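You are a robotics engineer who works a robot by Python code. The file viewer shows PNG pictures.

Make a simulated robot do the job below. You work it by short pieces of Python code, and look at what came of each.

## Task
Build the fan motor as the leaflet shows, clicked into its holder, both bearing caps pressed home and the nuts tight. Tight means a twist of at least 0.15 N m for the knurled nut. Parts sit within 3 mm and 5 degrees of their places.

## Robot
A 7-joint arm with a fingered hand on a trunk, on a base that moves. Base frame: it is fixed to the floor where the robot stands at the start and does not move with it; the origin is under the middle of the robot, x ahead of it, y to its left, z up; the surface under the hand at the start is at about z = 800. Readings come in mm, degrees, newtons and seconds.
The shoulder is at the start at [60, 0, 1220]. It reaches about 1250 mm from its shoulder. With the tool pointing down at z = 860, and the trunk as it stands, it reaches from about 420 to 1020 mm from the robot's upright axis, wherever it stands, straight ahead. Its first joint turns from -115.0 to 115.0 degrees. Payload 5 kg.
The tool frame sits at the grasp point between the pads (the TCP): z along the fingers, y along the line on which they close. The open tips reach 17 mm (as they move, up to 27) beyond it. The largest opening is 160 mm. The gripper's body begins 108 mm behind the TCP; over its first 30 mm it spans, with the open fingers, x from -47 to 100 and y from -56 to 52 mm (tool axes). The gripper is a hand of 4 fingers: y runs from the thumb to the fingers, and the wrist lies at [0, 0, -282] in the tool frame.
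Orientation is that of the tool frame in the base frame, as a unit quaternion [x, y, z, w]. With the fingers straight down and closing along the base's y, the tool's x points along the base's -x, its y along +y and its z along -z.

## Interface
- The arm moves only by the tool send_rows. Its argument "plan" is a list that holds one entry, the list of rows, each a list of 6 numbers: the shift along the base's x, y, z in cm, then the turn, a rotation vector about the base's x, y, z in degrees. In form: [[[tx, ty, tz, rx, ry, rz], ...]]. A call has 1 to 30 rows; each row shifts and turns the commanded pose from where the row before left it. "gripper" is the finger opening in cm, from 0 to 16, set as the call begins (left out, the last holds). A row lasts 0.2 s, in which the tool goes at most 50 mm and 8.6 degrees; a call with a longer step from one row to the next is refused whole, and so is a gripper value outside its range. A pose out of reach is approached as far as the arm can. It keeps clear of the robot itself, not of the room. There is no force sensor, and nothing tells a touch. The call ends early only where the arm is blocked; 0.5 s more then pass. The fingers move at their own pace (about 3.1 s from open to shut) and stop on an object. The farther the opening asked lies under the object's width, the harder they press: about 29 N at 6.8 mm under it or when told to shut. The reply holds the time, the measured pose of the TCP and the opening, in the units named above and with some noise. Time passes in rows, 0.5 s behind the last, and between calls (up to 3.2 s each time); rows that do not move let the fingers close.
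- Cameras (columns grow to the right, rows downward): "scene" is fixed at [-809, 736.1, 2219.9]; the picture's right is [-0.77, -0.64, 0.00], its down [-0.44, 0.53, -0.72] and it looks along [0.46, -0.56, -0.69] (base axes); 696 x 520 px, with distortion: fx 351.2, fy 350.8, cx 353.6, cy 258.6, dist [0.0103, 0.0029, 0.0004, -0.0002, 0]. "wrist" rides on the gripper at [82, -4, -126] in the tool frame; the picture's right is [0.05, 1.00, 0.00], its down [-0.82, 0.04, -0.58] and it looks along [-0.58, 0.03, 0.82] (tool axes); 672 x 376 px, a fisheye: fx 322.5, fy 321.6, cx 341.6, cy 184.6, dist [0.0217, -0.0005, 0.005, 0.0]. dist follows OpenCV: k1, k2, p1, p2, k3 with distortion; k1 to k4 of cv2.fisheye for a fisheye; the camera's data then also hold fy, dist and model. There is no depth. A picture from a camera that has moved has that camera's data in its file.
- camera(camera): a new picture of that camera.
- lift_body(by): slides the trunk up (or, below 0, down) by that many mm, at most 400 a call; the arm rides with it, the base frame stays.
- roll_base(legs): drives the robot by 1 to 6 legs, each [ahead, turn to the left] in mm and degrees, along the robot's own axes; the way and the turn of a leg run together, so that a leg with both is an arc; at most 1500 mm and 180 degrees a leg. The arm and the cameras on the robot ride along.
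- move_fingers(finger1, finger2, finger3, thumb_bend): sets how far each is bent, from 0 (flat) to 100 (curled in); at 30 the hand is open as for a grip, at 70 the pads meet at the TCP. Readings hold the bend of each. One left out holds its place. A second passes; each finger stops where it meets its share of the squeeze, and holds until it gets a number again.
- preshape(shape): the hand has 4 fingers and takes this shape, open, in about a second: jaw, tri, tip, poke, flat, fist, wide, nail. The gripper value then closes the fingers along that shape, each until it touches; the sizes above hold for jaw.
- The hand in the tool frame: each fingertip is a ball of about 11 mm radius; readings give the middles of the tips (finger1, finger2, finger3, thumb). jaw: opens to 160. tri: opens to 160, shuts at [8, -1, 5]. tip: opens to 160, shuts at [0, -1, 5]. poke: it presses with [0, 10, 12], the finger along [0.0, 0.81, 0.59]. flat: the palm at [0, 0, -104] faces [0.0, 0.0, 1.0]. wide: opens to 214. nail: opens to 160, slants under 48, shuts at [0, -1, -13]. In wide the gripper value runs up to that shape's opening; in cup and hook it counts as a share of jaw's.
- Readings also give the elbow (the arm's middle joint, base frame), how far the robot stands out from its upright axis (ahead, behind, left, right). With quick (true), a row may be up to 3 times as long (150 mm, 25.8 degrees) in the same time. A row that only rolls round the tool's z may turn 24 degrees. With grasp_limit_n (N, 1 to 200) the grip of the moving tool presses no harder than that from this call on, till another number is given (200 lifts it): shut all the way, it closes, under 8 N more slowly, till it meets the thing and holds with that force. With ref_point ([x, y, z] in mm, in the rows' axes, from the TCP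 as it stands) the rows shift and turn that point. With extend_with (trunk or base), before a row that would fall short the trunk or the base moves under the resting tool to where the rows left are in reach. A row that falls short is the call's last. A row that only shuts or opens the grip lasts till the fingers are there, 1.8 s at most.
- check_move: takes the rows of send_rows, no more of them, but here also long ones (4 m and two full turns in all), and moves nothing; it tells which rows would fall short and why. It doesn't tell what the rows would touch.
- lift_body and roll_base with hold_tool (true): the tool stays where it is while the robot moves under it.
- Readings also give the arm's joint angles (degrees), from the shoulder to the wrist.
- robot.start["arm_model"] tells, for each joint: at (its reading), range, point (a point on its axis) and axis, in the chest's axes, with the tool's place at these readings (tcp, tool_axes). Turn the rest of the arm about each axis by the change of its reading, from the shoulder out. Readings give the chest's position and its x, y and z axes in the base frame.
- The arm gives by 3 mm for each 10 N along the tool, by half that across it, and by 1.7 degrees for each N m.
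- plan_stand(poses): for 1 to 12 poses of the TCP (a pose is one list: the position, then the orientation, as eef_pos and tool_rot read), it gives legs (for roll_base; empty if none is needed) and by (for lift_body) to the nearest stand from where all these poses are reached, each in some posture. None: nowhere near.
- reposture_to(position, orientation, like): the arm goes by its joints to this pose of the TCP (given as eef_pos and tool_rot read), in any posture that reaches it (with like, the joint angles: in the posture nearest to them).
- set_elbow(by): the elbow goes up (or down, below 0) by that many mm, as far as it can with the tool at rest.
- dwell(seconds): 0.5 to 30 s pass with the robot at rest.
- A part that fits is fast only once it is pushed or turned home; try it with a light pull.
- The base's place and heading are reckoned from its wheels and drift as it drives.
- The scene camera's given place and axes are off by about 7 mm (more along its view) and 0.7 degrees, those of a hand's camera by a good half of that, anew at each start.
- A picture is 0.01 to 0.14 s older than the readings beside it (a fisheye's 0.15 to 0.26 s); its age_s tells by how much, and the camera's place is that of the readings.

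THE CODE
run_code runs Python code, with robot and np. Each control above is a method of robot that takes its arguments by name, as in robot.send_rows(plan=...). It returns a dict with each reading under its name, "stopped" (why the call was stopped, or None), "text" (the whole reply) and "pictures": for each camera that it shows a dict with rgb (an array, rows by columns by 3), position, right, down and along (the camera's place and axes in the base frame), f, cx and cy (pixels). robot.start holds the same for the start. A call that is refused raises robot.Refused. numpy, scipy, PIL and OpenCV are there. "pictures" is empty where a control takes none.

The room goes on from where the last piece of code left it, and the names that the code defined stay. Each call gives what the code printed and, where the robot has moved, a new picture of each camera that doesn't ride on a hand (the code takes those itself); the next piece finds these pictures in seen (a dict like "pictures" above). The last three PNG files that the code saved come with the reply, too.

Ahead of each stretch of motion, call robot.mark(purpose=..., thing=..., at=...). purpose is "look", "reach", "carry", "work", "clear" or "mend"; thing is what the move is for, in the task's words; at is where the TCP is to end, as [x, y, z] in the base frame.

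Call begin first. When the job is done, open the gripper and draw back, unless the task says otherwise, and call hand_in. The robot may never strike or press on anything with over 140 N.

Request:
begin()

```text
The code runs in /workdir/runs/start0.
t: 0.0
eef_pos: [633.4, 73.5, 1047.6]
tool_rot: [0.001, 1.0, 0.0, 0.0]
grip_width: 160.1
shape: jaw
bend: [30.0, 30.0, 30.0, 30.0]
fingertips: [[29.5, 90.3, 7.1], [-0.4, 89.6, 6.8], [-29.8, 89.9, 6.9], [0.5, -91.2, 3.5]]
joint angles: [6.0, 25.8, 16.1, 115.1, -10.8, 40.5, -73.2]
elbow: [316.4, -13.9, 1653.7]
trunk travel left (down, up): [-575.0, 415.0]
robot x, y, heading: [0.6, -0.8, 0.2]
stands out: [699.0, 310.0, 350.0, 350.0]
chest position: [1.0, -0.7, 1219.7]
chest axes: [[1.0, 0.0, -0.0001], [0.0, 1.0, -0.0001], [0.0001, 0.0001, 1.0]]
at 0 s; pictures: scene
```

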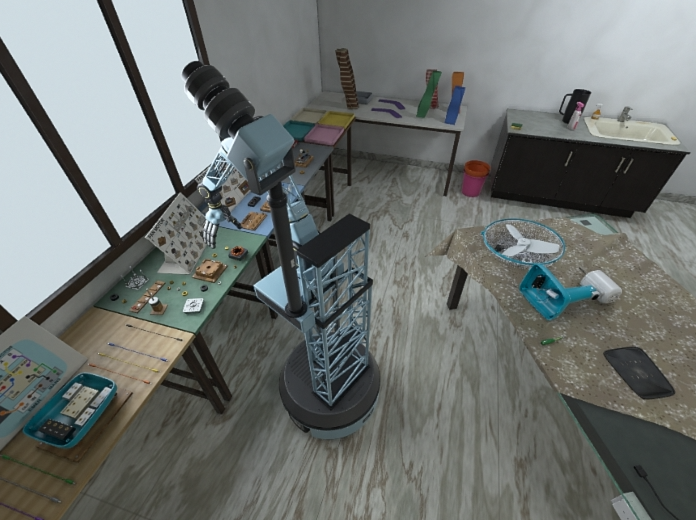

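```python
import cv2, json
from PIL import Image
print({k:v for k,v in robot.start.items() if k not in('pictures',)})
r=robot.camera(camera='wrist')
p=r['pictures']['wrist']
print({k:v for k,v in p.items() if k!='rgb'})
Image.fromarray(p['rgb']).resize((1344,752),Image.LANCZOS).save('w0.png')
s=robot.start['pictures']['scene']
print({k:v for k,v in s.items() if k!='rgb'})
Image.fromarray(s['rgb']).crop((80,170,290,350)).resize((1260,1080),Image.LANCZOS).save('s0.png')
```

```text
{'stopped': None, 'text': 't: 0.0\neef_pos: [633.4, 73.5, 1047.6]\ntool_rot: [0.001, 1.0, 0.0, 0.0]\ngrip_width: 160.1\nshape: jaw\nbend: [30.0, 30.0, 30.0, 30.0]\nfingertips: [[29.5, 90.3, 7.1], [-0.4, 89.6, 6.8], [-29.8, 89.9, 6.9], [0.5, -91.2, 3.5]]\njoint angles: [6.0, 25.8, 16.1, 115.1, -10.8, 40.5, -73.2]\nelbow: [316.4, -13.9, 1653.7]\ntrunk travel left (down, up): [-575.0, 415.0]\nrobot x, y, heading: [0.6, -0.8, 0.2]\nstands out: [699.0, 310.0, 350.0, 350.0]\nchest position: [1.0, -0.7, 1219.7]\nchest axes: [[1.0, 0.0, -0.0001], [0.0, 1.0, -0.0001], [0.0001, 0.0001, 1.0]]', 't': 0.0, 'eef_pos': [633.4, 73.5, 1047.6], 'tool_rot': [0.001, 1.0, 0.0, 0.0], 'grip_width': 160.1, 'shape': 'jaw', 'bend': [30.0, 30.0, 30.0, 30.0], 'fingertips': [[29.5, 90.3, 7.1], [-0.4, 89.6, 6.8], [-29.8, 89.9, 6.9], [0.5, -91.2, 3.5]], 'joint angles': [6.0, 25.8, 16.1, 115.1, -10.8, 40.5, -73.2], 'elbow': [316.4, -13.9, 1653.7], 'trunk travel left (down, up)': [-575.0, 415.0], 'robot x, y, heading': [0.6, -0.8, 0.2], 'stands out': [699.0, 310.0, 350.0, 350.0], 'chest position': [1.0, -0.7, 1219.7], 'chest axes': [[1.0, 0.0, -0.0001], [0.0, 1.0, -0.0001], [0.0001, 0.0001, 1.0]], 'arm_model': {'at': [6.0, 25.81, 16.11, 115.1, -10.79, 40.47, -73.19], 'range': [[-112.0, 112.0], [-18.0, 155.0], [-147.0, 147.0],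 [2.0, 147.0], [-164.0, 164.0], [-115.0, 115.0], [-172.0, 172.0]], 'point': [[59.9, -0.1, -99.9], [59.9, -0.1, 0.1], [124.7, -6.9, 134.9], [314.4, -14.9, 431.4], [439.3, 14.4, 346.8], [634.1, 73.1, 108.5], [634.1, 73.0, 38.5]], 'axis': [[0.0001, 0.0001, -1.0], [0.1046, 0.9945, 0.0001], [0.4329, -0.0456, 0.9003], [-0.1479, 0.9816, 0.1209], [0.6215, 0.1873, -0.7607], [-0.2894, 0.9572, -0.0007], [0.0004, -0.0006, -1.0]], 'slides': [False, False, False, False, False, False, False], 'tcp': [634.2, 72.9, -173.3], 'tool_axes': [[-1.0, -0.0001, -0.0004], [-0.0001, 1.0, -0.0006], [0.0004, -0.0006, -1.0]]}}
{'position': array([ 552.1,   69.4, 1173.3]), 'right': array([-5.090e-02,  9.987e-01,  5.000e-04]), 'down': array([0.8158, 0.0412, 0.5769]), 'along': array([ 0.5762,  0.0297, -0.8168]), 'f': 322.5, 'cx': 341.6, 'cy': 184.6, 'fy': 321.6, 'dist': array([ 0.0217, -0.0005,  0.005 ,  0.    ]), 'model': 'fisheye', 'age_s': 0.247}
{'position': array([-809. ,  736.1, 2219.9]), 'right': array([-0.767 , -0.6416,  0.    ]), 'down': array([-0.4424,  0.5289, -0.7242]), 'along': array([ 0.4647, -0.5555, -0.6896]), 'f': 351.2, 'cx': 353.6, 'cy': 258.6, 'fy': 350.8, 'dist': array([ 0.0103,  0.0029,  0.0004, -0.0002,  0.    ]), 'model': 'radial', 'age_s': 0.097}
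at 0 s; pictures: w0.png, s0.png
```

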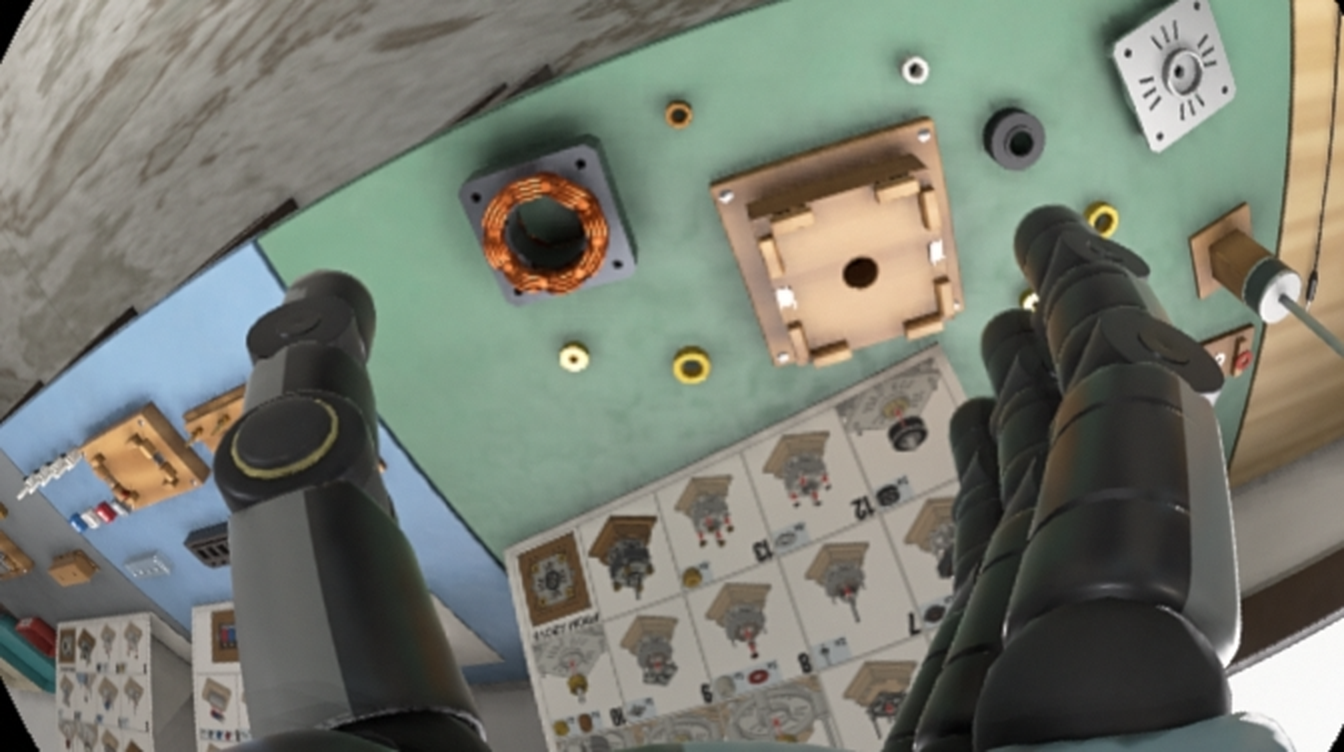

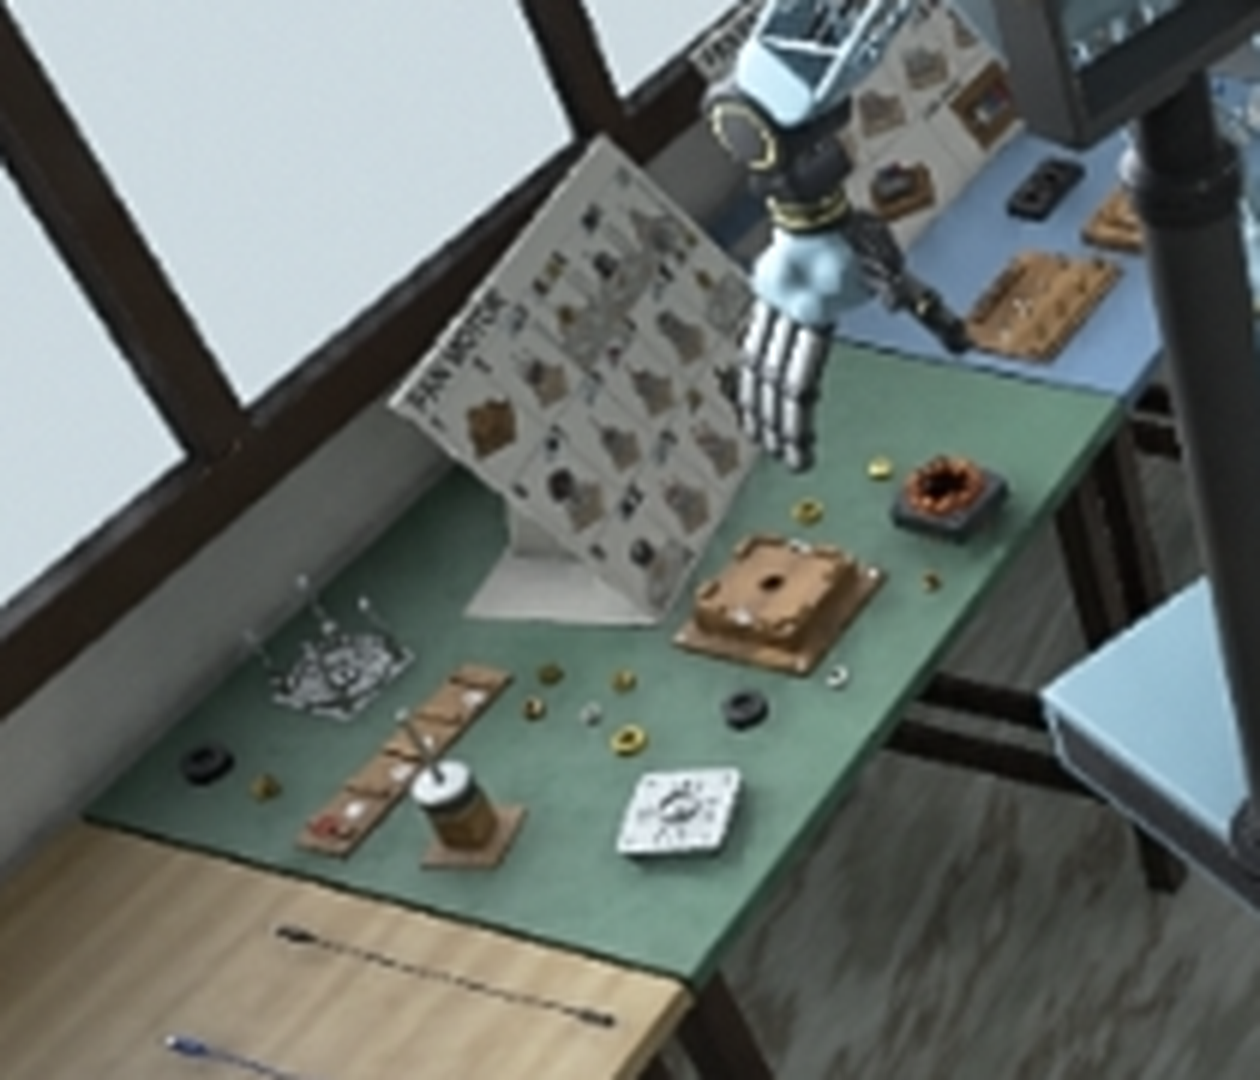

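```python
helpers = r'''
import numpy as np, cv2, pickle
from PIL import Image, ImageDraw
from scipy.spatial.transform import Rotation as Rot
def camR(p): return np.stack([np.array(p['right']),np.array(p['down']),np.array(p['along'])],1)
def ray(p,uv):
    uv=np.atleast_2d(np.array(uv,float))
    K=np.array([[p['f'],0,p['cx']],[0,p['fy'],p['cy']],[0,0,1]])
    if p['model']=='fisheye':
        x=(uv[:,0]-p['cx'])/p['f']; y=(uv[:,1]-p['cy'])/p['fy']
        rd=np.hypot(x,y); th=rd.copy(); k=p['dist']
        for i in range(20):
            th=rd/(1+k[0]*th**2+k[1]*th**4+k[2]*th**6+k[3]*th**8)
        s=np.sin(th)/np.maximum(rd,1e-9)
        d=np.stack([x*s,y*s,np.cos(th)],1)
    else:
        n=cv2.undistortPoints(uv.reshape(-1,1,2),K,np.array(p['dist'])).reshape(-1,2)
        d=np.c_[n,np.ones(len(n))]; d/=np.linalg.norm(d,axis=1)[:,None]
    return d@camR(p).T
def proj(p,P):
    P=np.atleast_2d(np.array(P,float))
    c=(P-np.array(p['position']))@camR(p)
    k=p['dist']
    if p['model']=='fisheye':
        r=np.hypot(c[:,0],c[:,1]); th=np.arctan2(r,c[:,2])
        td=th*(1+k[0]*th**2+k[1]*th**4+k[2]*th**6+k[3]*th**8)
        s=td/np.maximum(r,1e-9)
        return np.stack([p['f']*c[:,0]*s+p['cx'],p['fy']*c[:,1]*s+p['cy']],1)
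    x=c[:,0]/c[:,2]; y=c[:,1]/c[:,2]; r2=x*x+y*y
    rad=1+k[0]*r2+k[1]*r2**2+k[4]*r2**3
    xd=x*rad+2*k[2]*x*y+k[3]*(r2+2*x*x); yd=y*rad+k[2]*(r2+2*y*y)+2*k[3]*x*y
    return np.stack([p['f']*xd+p['cx'],p['fy']*yd+p['cy']],1)
def onz(p,uv,z):
    d=ray(p,uv); o=np.array(p['position'])
    t=(z-o[2])/d[:,2]
    return o+d*t[:,None]
def tri(obs):
    A=np.zeros((3,3)); b=np.zeros(3)
    for p,uv in obs:
        d=ray(p,uv)[0]; M=np.eye(3)-np.outer(d,d); A+=M; b+=M@np.array(p['position'])
    X=np.linalg.solve(A,b)
    return X,[np.round(proj(p,X)[0]-np.array(uv),1) for p,uv in obs]
def planeview(p,O,U,V,w,h,res):
    # O = top-left 3D, U = right dir, V = down dir; w,h mm; res px/mm
    us=(np.arange(int(w*res))+.5)/res; vs=(np.arange(int(h*res))+.5)/res
    uu,vv=np.meshgrid(us,vs)
    P=np.array(O)+uu.reshape(-1,1)*np.array(U)+vv.reshape(-1,1)*np.array(V)
    q=proj(p,P).astype(np.float32).reshape(len(vs),len(us),2)
    return cv2.remap(np.ascontiguousarray(p['rgb']),q[...,0],q[...,1],cv2.INTER_CUBIC)
def topview(p,cx,cy,z,half=60,res=8,grid=10,halfy=None):
    # up = +x, left = +y
    hy=half if halfy is None else halfy
    im=planeview(p,[cx+half,cy+hy,z],[0,-1,0],[-1,0,0],2*hy,2*half,res)
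    im=np.ascontiguousarray(np.clip(im,0,255).astype(np.uint8))
    if grid:
        ov=im.copy()
        for x in np.arange(np.ceil((cx-half)/grid)*grid,cx+half,grid):
            v=int(round((cx+half-x)*res-.5)); cv2.line(ov,(0,v),(im.shape[1],v),(0,255,255),1)
        for y in np.arange(np.ceil((cy-hy)/grid)*grid,cy+hy,grid):
            u=int(round((cy+hy-y)*res-.5)); cv2.line(ov,(u,0),(u,im.shape[0]),(0,255,255),1)
        im=cv2.addWeighted(im,.75,ov,.25,0)
        for x in np.arange(np.ceil((cx-half)/grid)*grid,cx+half,grid):
            v=int(round((cx+half-x)*res)); cv2.putText(im,'%d'%x,(0,v-2),0,.4,(255,255,0),1)
        for y in np.arange(np.ceil((cy-hy)/grid)*grid,cy+hy,grid):
            u=int(round((cy+hy-y)*res)); cv2.putText(im,'%d'%y,(u+2,12),0,.4,(255,255,0),1)
    return im
def save(im,name): Image.fromarray(np.clip(im,0,255).astype(np.uint8)).save(name)
def crop(p,x0,y0,x1,y1,s=4,grid=20):
    im=np.clip(p['rgb'],0,255).astype(np.uint8)
    M=np.array([[s,0,-x0*s],[0,s,-y0*s]],float)
    o=cv2.warpAffine(im,M,(int((x1-x0)*s),int((y1-y0)*s)),flags=cv2.INTER_CUBIC)
    if grid:
        for x in range(int(np.ceil(x0/grid)*grid),int(x1),grid):
            u=int((x-x0)*s); cv2.line(o,(u,0),(u,8),(255,255,0),1); cv2.putText(o,str(x),(u+2,20),0,.4,(255,255,0),1)
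        for y in range(int(np.ceil(y0/grid)*grid),int(y1),grid):
            v=int((y-y0)*s); cv2.line(o,(0,v),(8,v),(255,255,0),1); cv2.putText(o,str(y),(10,v+4),0,.4,(255,255,0),1)
    return o
'''
open('helpers.py','w').write(helpers); exec(helpers)
PICS={}
def snap(name,n=4,cam='wrist'):
    rs=[robot.camera(camera=cam) for i in range(n)]
    ps=[r['pictures'][cam] for r in rs]
    p=dict(ps[-1]); p['rgb']=np.mean([q['rgb'].astype(np.float32) for q in ps],0).astype(np.float32)
    for k in('position','right','down','along'): p[k]=np.mean([q[k] for q in ps],0)
    p['eef']=np.mean([r['eef_pos'] for r in rs],0) if 'eef_pos' in rs[0] else None
    p['rot']=Rot.from_quat([r['tool_rot'] for r in rs]).mean() if 'tool_rot' in rs[0] else None
    p['reply']={k:v for k,v in rs[-1].items() if k!='pictures'}
    PICS[name]=p
    return p
print(r.keys(), r['text'])
w0=snap('w0',8); s0=snap('s0',8,'scene')
print(w0['reply'])
save(topview(w0,680,100,800,250,1.6,50,halfy=420),'a.png')
save(topview(s0,760,200,800,350,1.5,50,halfy=450),'b.png')
save(crop(w0,230,150,510,376,5)[::-1,::-1],'c.png')
```

```text
dict_keys(['stopped', 'text', 'taken', 'pictures']) taken
{'stopped': None, 'text': 'taken', 'taken': ''}
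at 0 s; pictures: a.png, b.png, c.png
```

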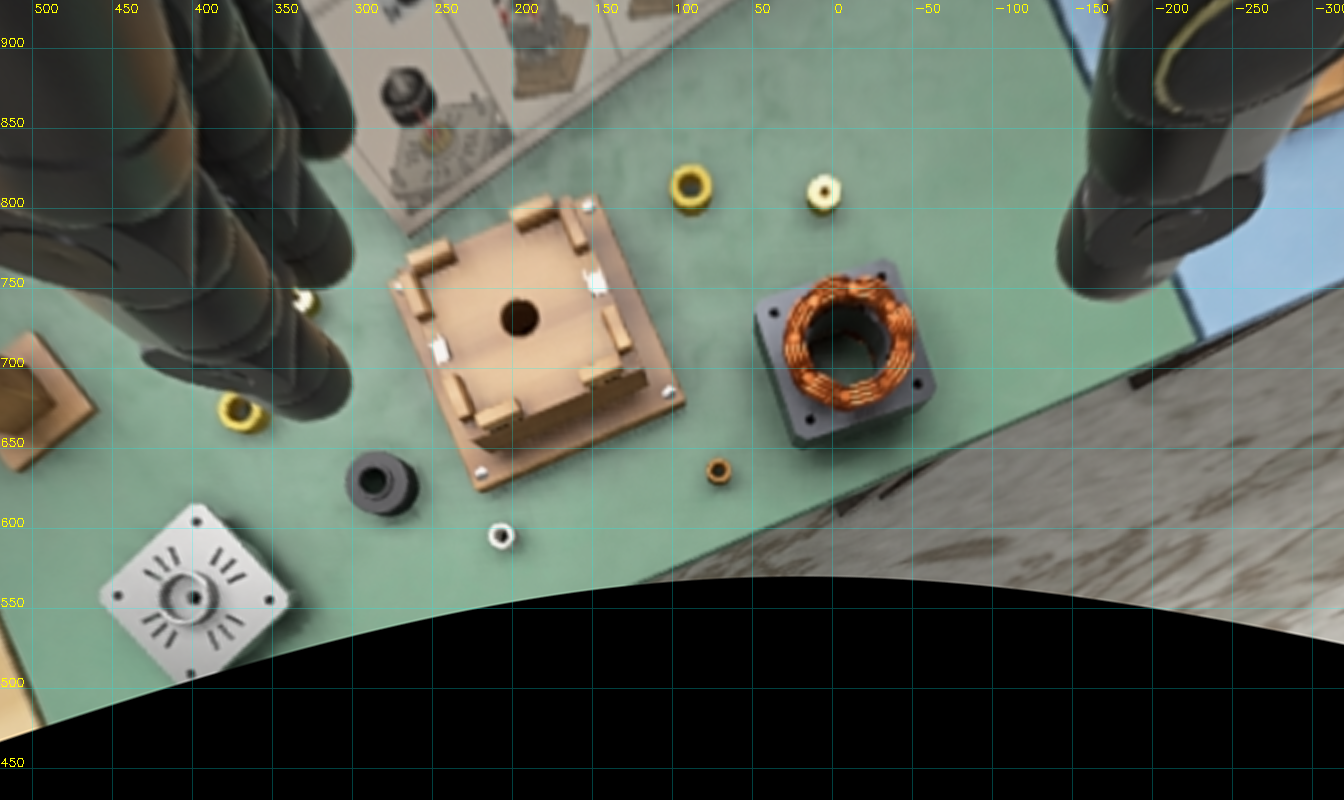

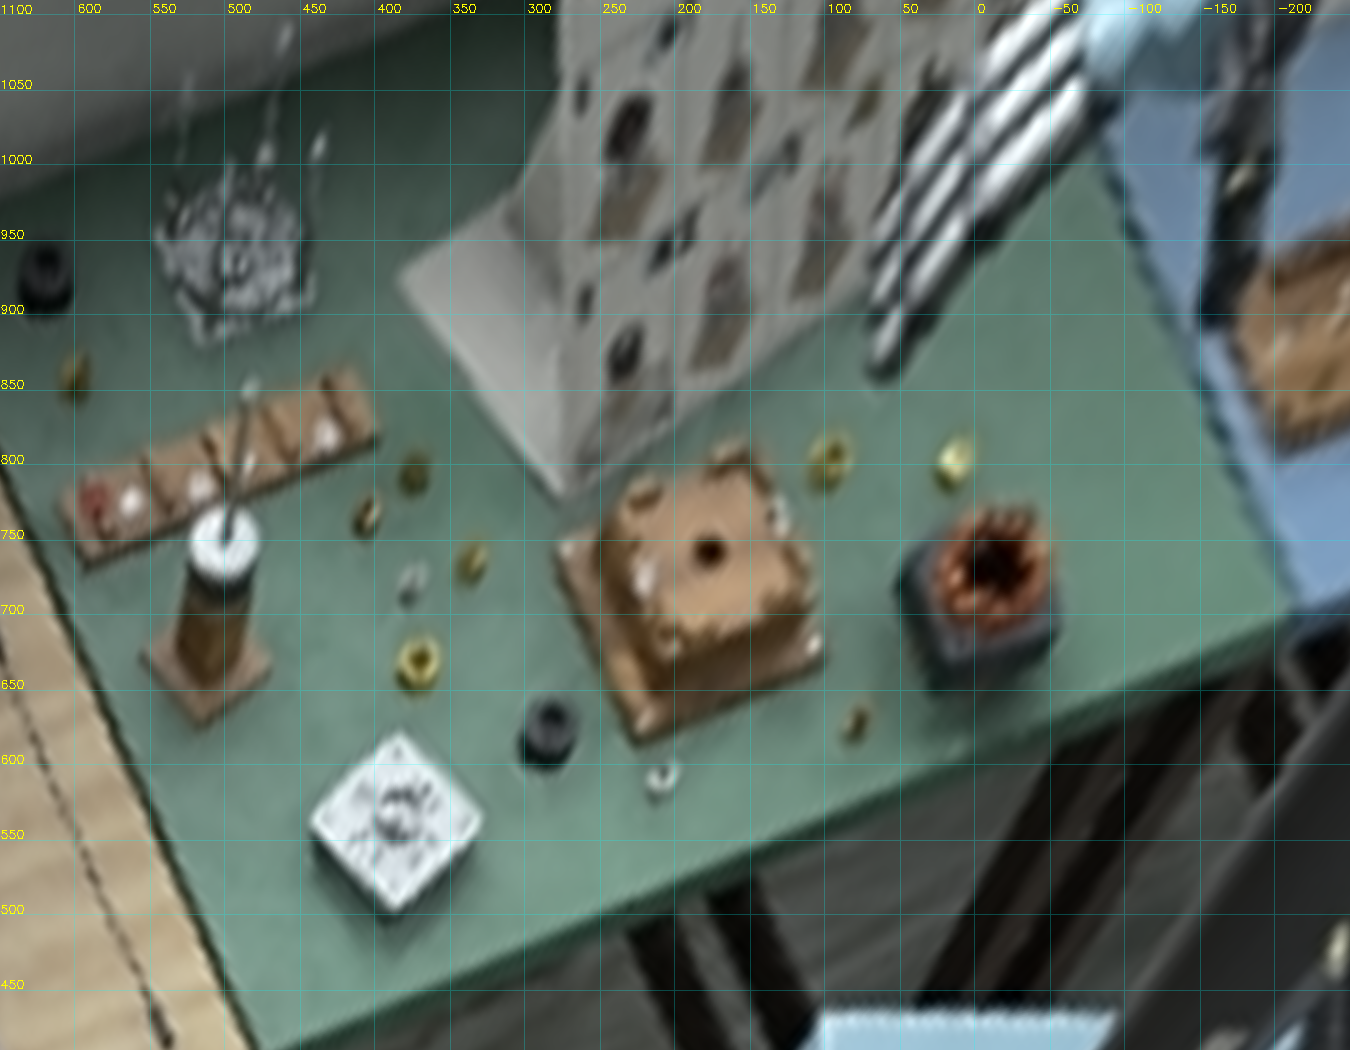

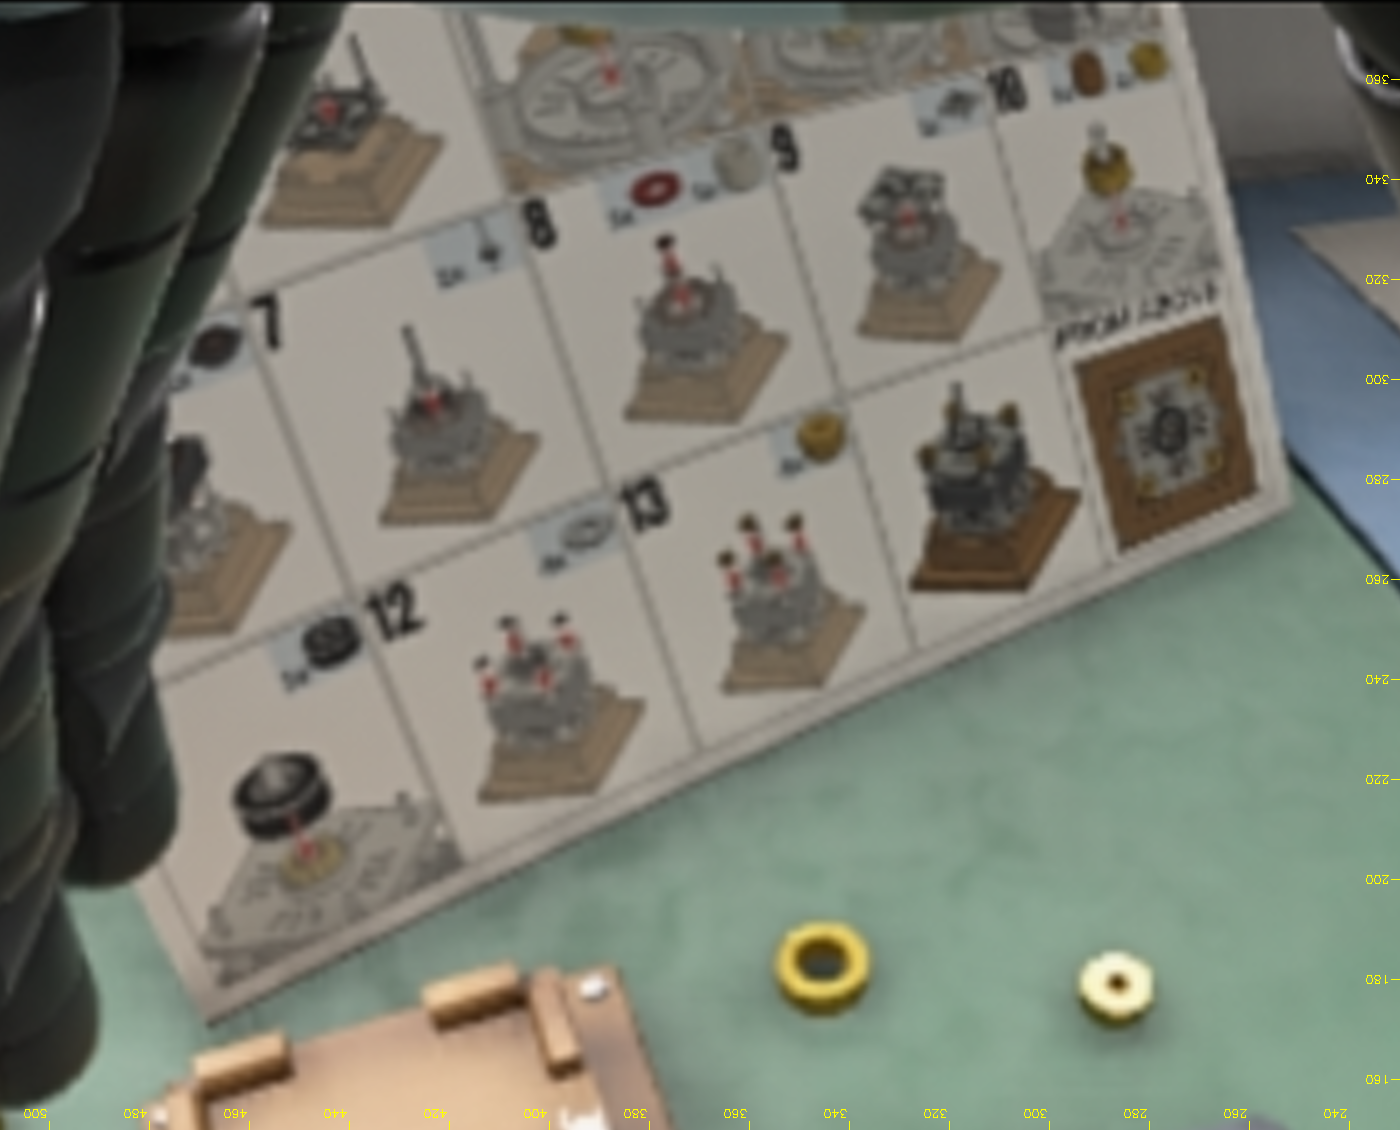

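```python
BL=onz(w0,[468,171.5],802)[0]; BR=onz(w0,[252,274],802)[0]
print(BL,BR,np.linalg.norm(BR-BL), onz(s0,[80+658/6-.5,170+622/6-.5],802))
U=(BR-BL)/np.linalg.norm(BR-BL)
def on_plane(p,uv,O,n):
    d=ray(p,uv)[0]; o=np.array(p['position']); return o+d*((O-o)@n)/(d@n)
TL=on_plane(s0,[80+388/6-.5,170+403/6-.5],BL,U); TR=on_plane(s0,[80+600/6-.5,170+135/6-.5],BR,U)
print(U,TL,TR,np.linalg.norm(TL-BL),np.linalg.norm(TR-BR))
V=((TL-BL)+(TR-BR))/2; H=np.linalg.norm(V); V/=H
N=np.cross(U,V); print(V,N,np.degrees(np.arcsin(V[2])))
save(planeview(w0,BL+V*(H+10)-U*10,U,-V,np.linalg.norm(BR-BL)+20,H+20,3),'a.png')
save(planeview(s0,BL+V*(H+10)-U*10,U,-V,np.linalg.norm(BR-BL)+20,H+20,3),'b.png')
```

```text
[781.72707155 263.34011335 802.        ] [1027.05151413  -73.69075275  802.        ] 416.861951766009 [[776.45252871 274.87105709 802.        ]]
[ 0.58850284 -0.80849515  0.        ] [ 913.09069168  358.95956583 1048.95008855] [1154.60131606   19.15262513 1050.23900543] 295.6075550790624 294.12828596518415
[0.43904659 0.31958159 0.83970572] [-0.678898   -0.4941692   0.54304171] 57.10905775133679
at 0 s; pictures: a.png, b.png
```

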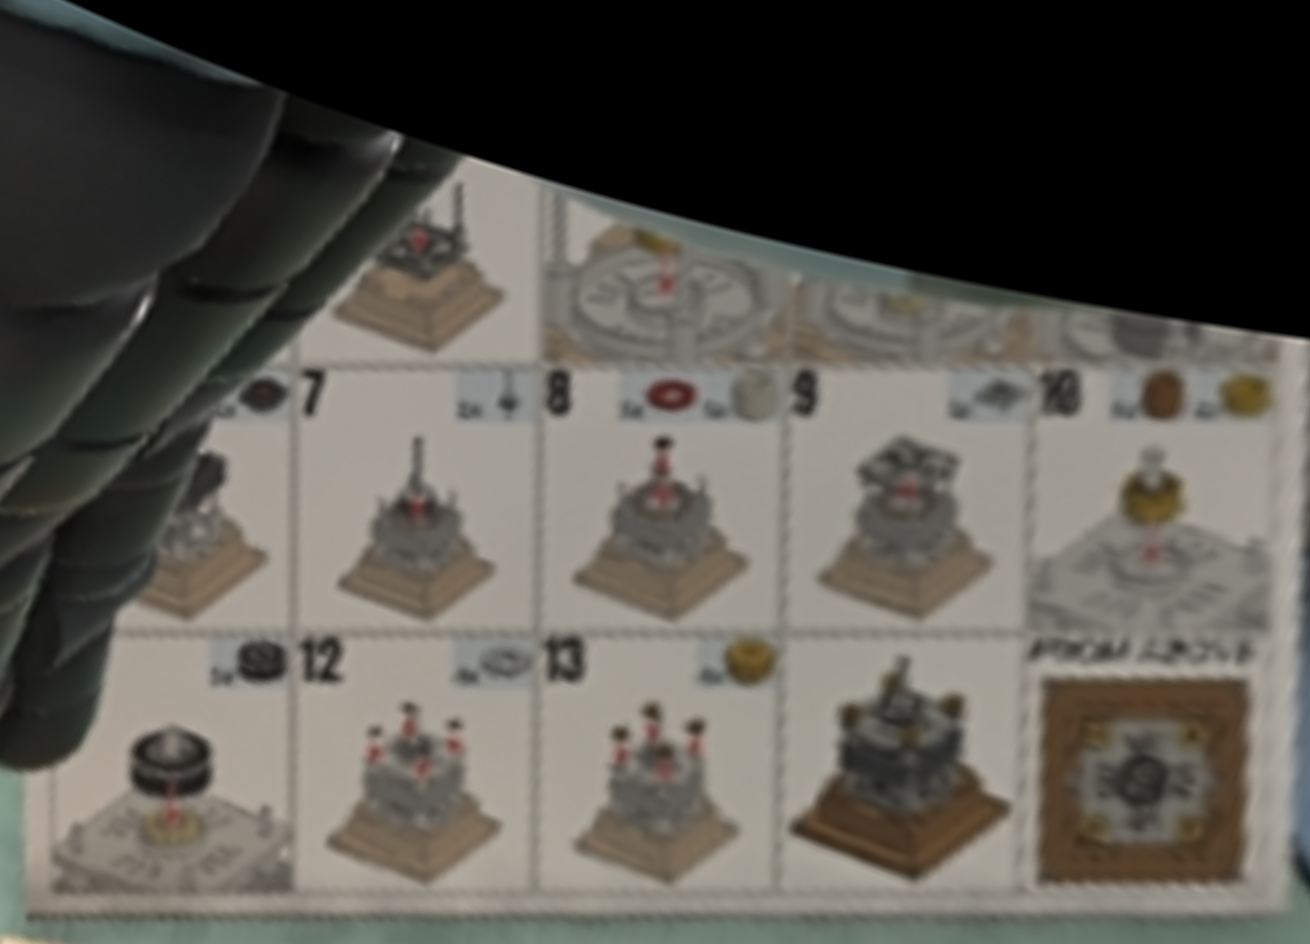

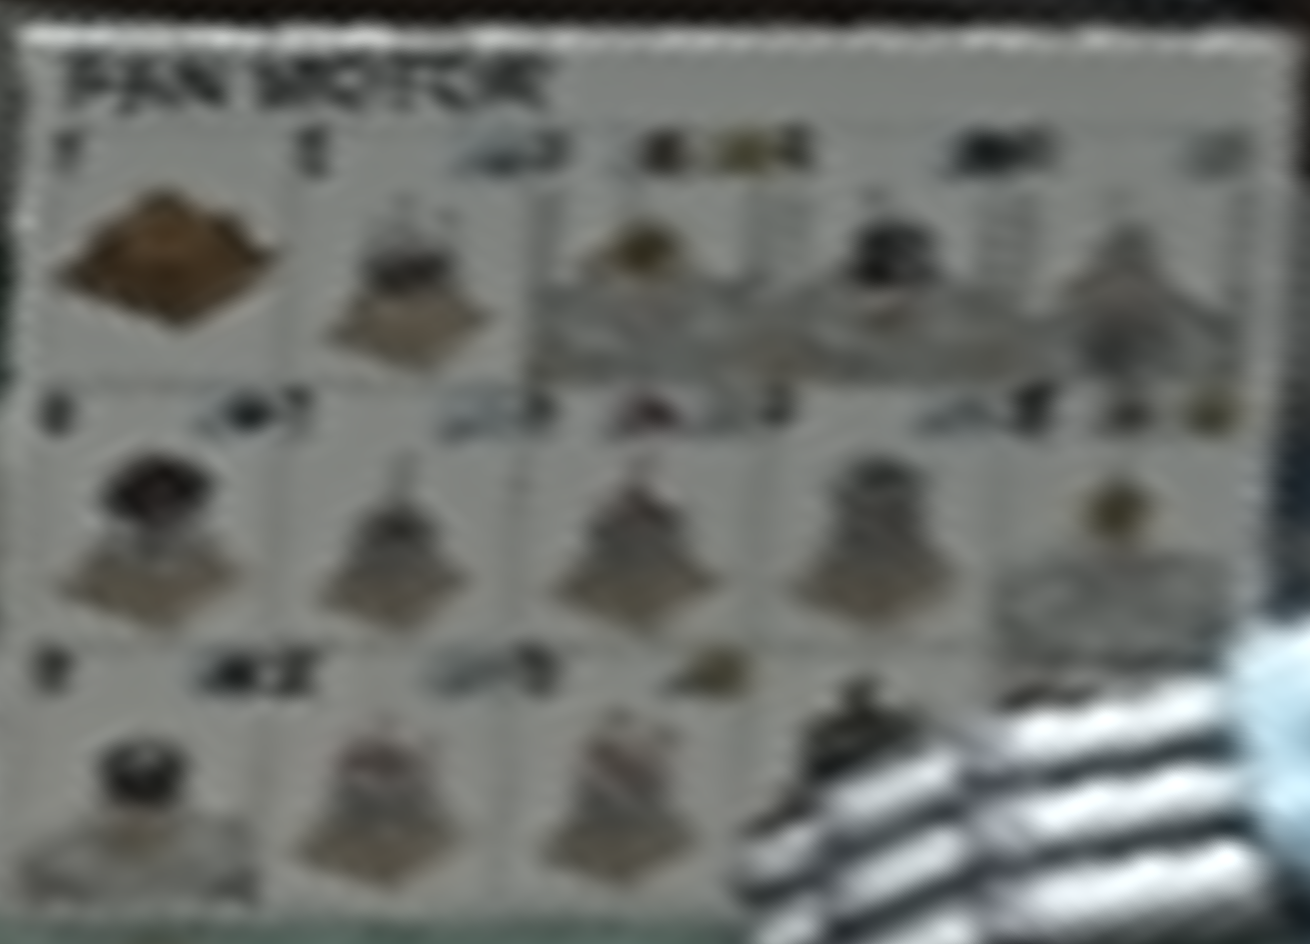

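```python
for z in (500,600,700,800,900):
    print(z,onz(s0,[[254,285],[281,267],[295,318]],z).round())
save(crop(s0,200,40,420,460,2.6),'a.png')
print(robot.plan_stand(poses=[[920,620,810,0,1,0,0],[940,495,830,0,1,0,0],[700,-10,830,0,1,0,0],[555,395,810,0,1,0,0],[712,185,1000,0,1,0,0]]))
```

```text
500 [[ 691.  -36.  500.]
 [ 681. -262.  500.]
 [ 287.  -24.  500.]]
600 [[ 603.    9.  600.]
 [ 595. -204.  600.]
 [ 224.   20.  600.]]
700 [[ 516.   54.  700.]
 [ 508. -146.  700.]
 [ 160.   64.  700.]]
800 [[429.  99. 800.]
 [421. -88. 800.]
 [ 96. 108. 800.]]
900 [[342. 144. 900.]
 [335. -30. 900.]
 [ 32. 153. 900.]]
{'stopped': None, 'text': 'legs: [[0.0, 33.7], [270.4, 0.0], [0.0, -33.7]]\nby: 0.0', 'legs': [[0.0, 33.7], [270.4, 0.0], [0.0, -33.7]], 'by': 0.0, 'pictures': {}}
at 0 s; pictures: scene, a.png
```

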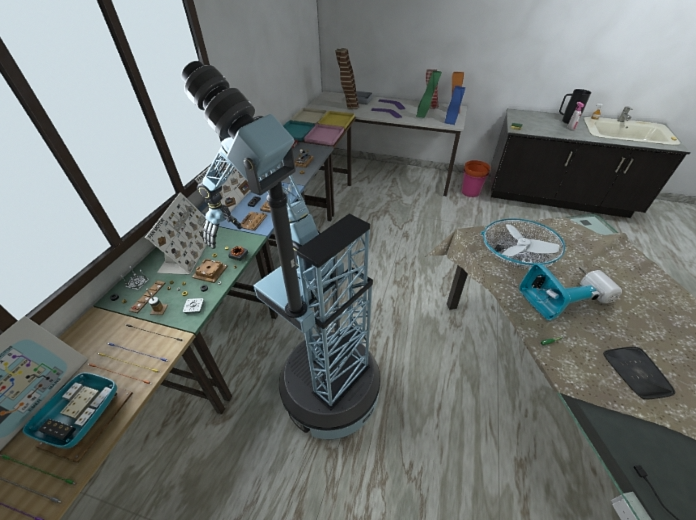

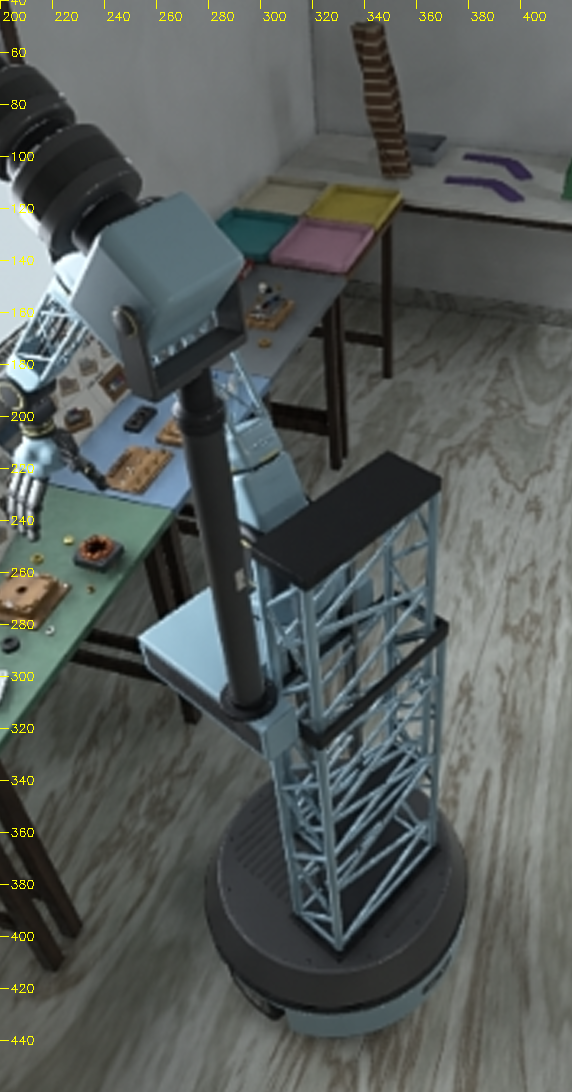

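```python
robot.mark(purpose='reach',thing='stand at the table with the fan motor parts',at=[633,73,1048])
r=robot.roll_base(legs=[[150,40]],hold_tool=True)
print(r['text'])
for i in range(6):
    p=robot.camera(camera='wrist')['pictures']['wrist']; print(p['position'],p['right'],p['down'],p['along'],p['age_s'])
w1=snap('w1',8)
save(crop(w1,0,0,672,376,2,40),'a.png')
```

```text
t: 6.4
eef_pos: [633.8, 79.5, 1047.2]
tool_rot: [-0.009, 1.0, 0.001, -0.001]
grip_width: 160.1
shape: jaw
bend: [30.0, 30.0, 30.0, 30.0]
fingertips: [[29.8, 89.2, 6.0], [-0.5, 90.6, 6.2], [-30.4, 89.5, 5.8], [0.5, -91.2, 3.5]]
joint angles: [43.2, 14.4, 1.1, 132.9, -0.5, 32.8, -91.9]
elbow: [351.6, 83.4, 1689.2]
trunk travel left (down, up): [-575.0, 415.0]
robot x, y, heading: [139.4, 44.9, 40.6]
stands out: [491.0, 310.0, 350.0, 393.0]
chest position: [138.3, 49.6, 1219.6]
chest axes: [[0.7551, 0.6556, 0.0], [-0.6556, 0.7551, 0.0002], [0.0001, -0.0002, 1.0]]
[ 553.4   74.7 1172. ] [-0.0718  0.9974  0.0021] [0.8162 0.0575 0.5749] [ 0.5734  0.0429 -0.8182] 0.233
[ 553.4   74.7 1172. ] [-0.0718  0.9974  0.0021] [0.8162 0.0575 0.5749] [ 0.5734  0.0429 -0.8182] 0.233
[ 553.4   74.7 1172. ] [-0.0718  0.9974  0.0021] [0.8162 0.0575 0.5749] [ 0.5734  0.0429 -0.8182] 0.233
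[ 553.4   74.7 1172. ] [-0.0718  0.9974  0.0021] [0.8162 0.0575 0.5749] [ 0.5734  0.0429 -0.8182] 0.233
[ 553.4   74.7 1172. ] [-0.0718  0.9974  0.0021] [0.8162 0.0575 0.5749] [ 0.5734  0.0429 -0.8182] 0.233
[ 553.4   74.7 1172. ] [-0.0718  0.9974  0.0021] [0.8162 0.0575 0.5749] [ 0.5734  0.0429 -0.8182] 0.233
at 6 s; pictures: scene, a.png
```

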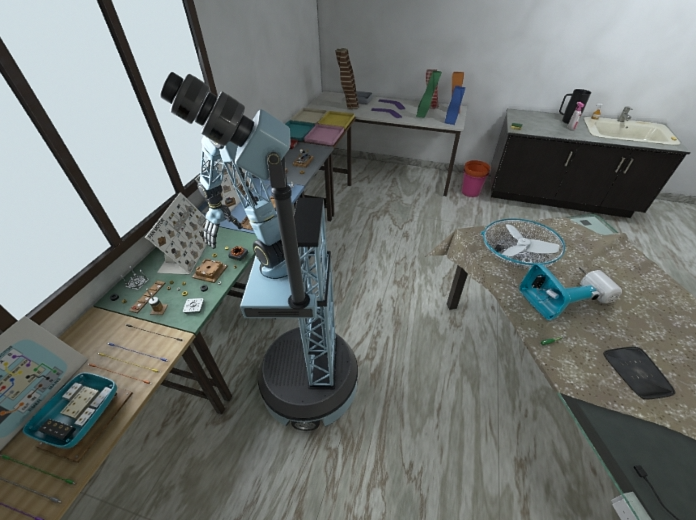

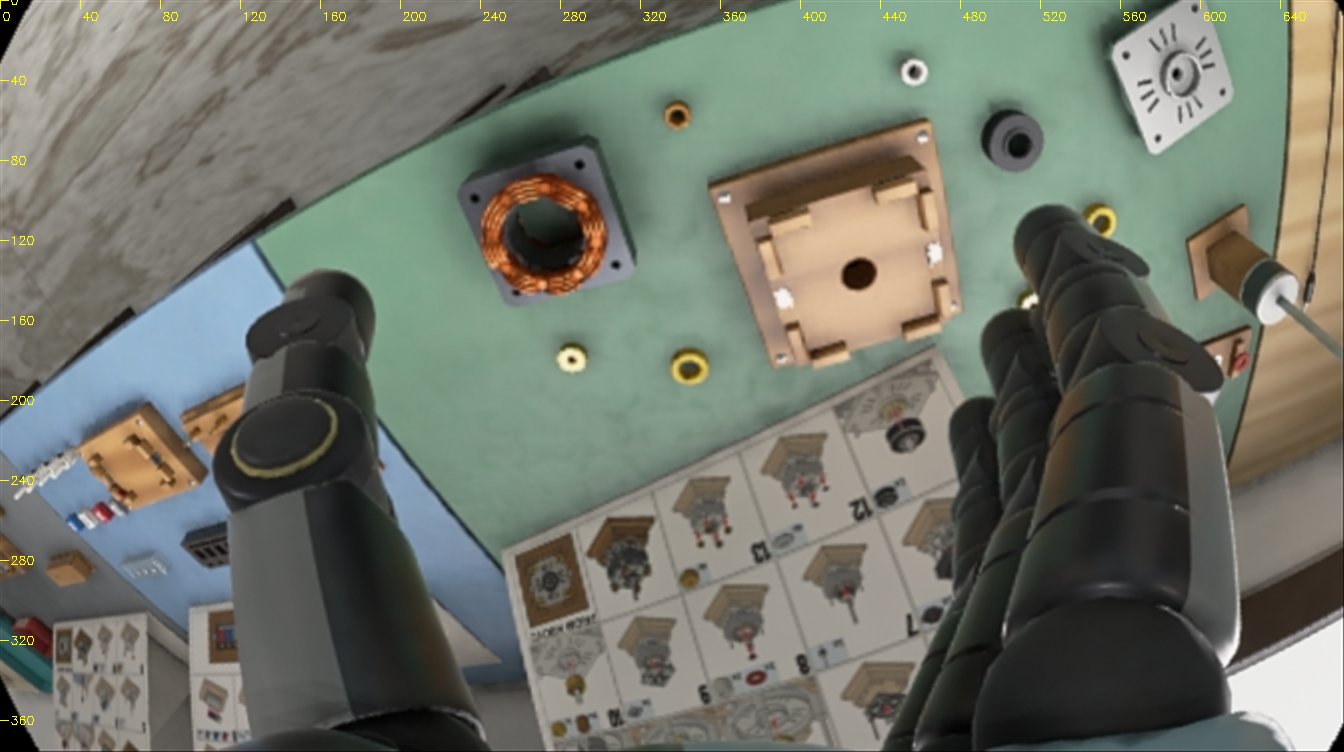

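```python
h2=r'''
def Rdown(yaw): # yaw 0: camera on the -x side, fingers on +y
    return Rot.from_euler('z',yaw,degrees=True)*Rot.from_quat([0,1,0,0])
LOG=[]
def note_reply(r):
    global LAST
    LAST={k:v for k,v in r.items() if k!='pictures'}; LOG.append(LAST)
def brief(r):
    R=Rot.from_quat(r['tool_rot']); e=(R*CMD[1].inv()).as_rotvec(degrees=True)
    print('t',r['t'],'pos',r['eef_pos'],'err',np.round(np.array(r['eef_pos'])-CMD[0],1),'rerr',e.round(2),'grip',r['grip_width'],'stop',r['stopped'],'q',r['joint angles'])
    if r['stopped'] or 'short' in r['text']: print(r['text'])
def mkrows(poses,start=None):
    p0,R0=CMD if start is None else start
    rows=[]
    for p,R in poses:
        rows.append(list(np.round((np.array(p)-p0)/10,4))+list(np.round((R*R0.inv()).as_rotvec(degrees=True),4)))
        p0,R0=np.array(p,float),R
    return [[float(x) for x in row] for row in rows]
def send(poses,show=True,**kw):
    global CMD
    for i in range(0,len(poses),30):
        ch=poses[i:i+30]
        r=robot.send_rows(plan=[mkrows(ch)],**kw)
        CMD=(np.array(ch[-1][0],float),ch[-1][1]); note_reply(r)
        if r['stopped']: break
    if show or r['stopped']: brief(r)
    return r
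def path(wps,step=40,rstep=7.5,rad=40,nmin=1,start=None,ease=True):
    # wps: list of (pos,R or None); corners rounded; eased at both ends
    p0,R0=CMD if start is None else start
    P=[np.array(p0,float)];Rs=[R0]
    for p,R in wps: P.append(np.array(p,float)); Rs.append(Rs[-1] if R is None else R)
    n=len(P)-1
    L=[np.linalg.norm(P[i+1]-P[i]) for i in range(n)]
    def posat(s):
        i=min(int(s),n-1); f=s-i
        for j in (i,i+1):
            if 0<j<n:
                a=min(.5,rad/max(L[j-1],1e-6)); b=min(.5,rad/max(L[j],1e-6))
                if j-a<=s<=j+b:
                    t=(s-(j-a))/a*.5 if s<j else .5+(s-j)/b*.5
                    A=P[j]+(P[j-1]-P[j])*a; B=P[j]+(P[j+1]-P[j])*b
                    return (1-t)**2*A+2*t*(1-t)*P[j]+t*t*B
        return P[i]+(P[i+1]-P[i])*f
    def rotat(s):
        i=min(int(s),n-1); f=s-i
        return Rot.from_rotvec((Rs[i+1]*Rs[i].inv()).as_rotvec()*f)*Rs[i]
    ss=np.linspace(0,n,60*n+1); pp=np.array([posat(s) for s in ss]); rr=[rotat(s) for s in ss]
    c=[0]
    for i in range(1,len(ss)):
        c.append(c[-1]+max(np.linalg.norm(pp[i]-pp[i-1])/step,np.degrees((rr[i]*rr[i-1].inv()).magnitude())/rstep,1e-6))
    T=c[-1]
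    N=max(nmin,int(np.ceil(T+(1.0 if (ease and T>1) else 0))))
    w=np.ones(N)
    if ease and N>2: w[0]=.5; w[-1]=.5
    u=np.cumsum(w)/w.sum()*T
    return [(posat(s),rotat(s)) for s in np.interp(u,c,ss)]
def go(wps,step=40,rstep=7.5,rad=40,nmin=1,hold=0,**kw):
    ps=path(wps,step,rstep,rad,nmin); ps+= [ps[-1]]*hold
    return send(ps,**kw)
def check(wps):
    print(robot.check_move(plan=[mkrows([(p,R) for p,R in wps])])['text'])
def snap(name,n=4,cam='wrist'):
    ps=[robot.camera(camera=cam)['pictures'][cam] for i in range(n)]
    p=dict(ps[-1]); p['rgb']=np.mean([q['rgb'].astype(np.float32) for q in ps],0).astype(np.float32)
    p['cmd']=CMD; p['reply']=LAST; p['name']=name
    PICS[name]=p
    pickle.dump(p,open('pic_%s.pkl'%name,'wb'))
    return p
'''
open('h2.py','w').write(h2); exec(h2)
note_reply(r); CMD=(np.array(r['eef_pos']),Rot.from_quat(r['tool_rot']))
a=robot.camera(camera='wrist')['pictures']['wrist']['rgb'].astype(float); b=robot.camera(camera='wrist')['pictures']['wrist']['rgb'].astype(float)
print('noise',np.std(a-b))
w1=snap('w1',8)
BL=onz(w1,[467,172.3],802)[0]; BR=onz(w1,[251,274.8],802)[0]
U=(BR-BL)/np.linalg.norm(BR-BL); hn=np.array([-U[1],U[0],0]); V=hn*np.cos(np.radians(57.1))+np.array([0,0,np.sin(np.radians(57.1))]); N=np.cross(U,V)
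print(BL,BR,U,N)
yawL=np.degrees(np.arctan2(hn[1],hn[0])); print(yawL)
RL=Rot.from_euler('z',yawL,degrees=True)*Rot.from_euler('y',-22,degrees=True)*Rot.from_quat([0,1,0,0])
camL=BL+U*235+V*165+N*225
tcpL=camL-RL.apply([82,-4,-126]); print(tcpL)
for q in ([-50,101,17],[50,101,17],[-12,-106,17],[-50,0,-167],[-60,0,-282]): print(((tcpL+RL.apply(q))-BL)@N)
check([(tcpL,RL)])
```

```text
noise 1.1239001531740758
[778.49259245 271.90676856 802.        ] [1029.57369349  -59.1958722   802.        ] [ 0.6042334  -0.79680738  0.        ] [-0.6690153  -0.50732636  0.54317445]
37.17369800980774
[937.14513731 102.3088995  976.64410387]
32.10389713850881
89.60442234283668
53.95409671615345
182.6434451447132
270.98061012815805
every row is in reach
fingertips at the last pose, as now bent (base frame): [[863.0, 159.0, 959.0], [885.0, 176.0, 970.0], [907.0, 193.0, 981.0], [995.0, 31.0, 972.0]]
at 6 s; pictures: scene
```

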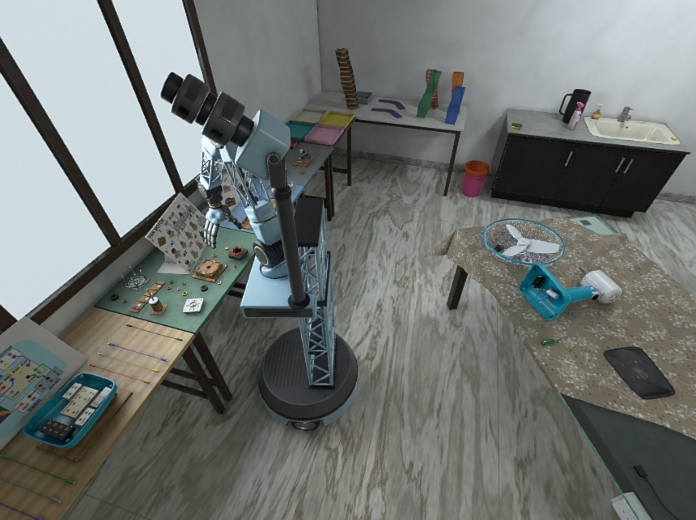

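```python
robot.mark(purpose='look',thing='leaflet',at=[float(x) for x in tcpL])
r=go([(tcpL,RL)],hold=1)
w2=snap('w2',12)
save(crop(w2,0,0,672,376,2,0)[::-1,::-1],'a.png')
save(planeview(w2,BL+V*275+U*80,U,-V,345,200,4.2),'b.png')
```

```text
t 8.7 pos [938.4, 103.3, 976.4] err [ 1.3  1.  -0.2] rerr [ 0.06 -0.27  0.27] grip 160.1 stop None q [62.0, 42.3, 22.9, 102.1, -1.1, 21.3, -132.4]
at 9 s; pictures: scene, a.png, b.png
```

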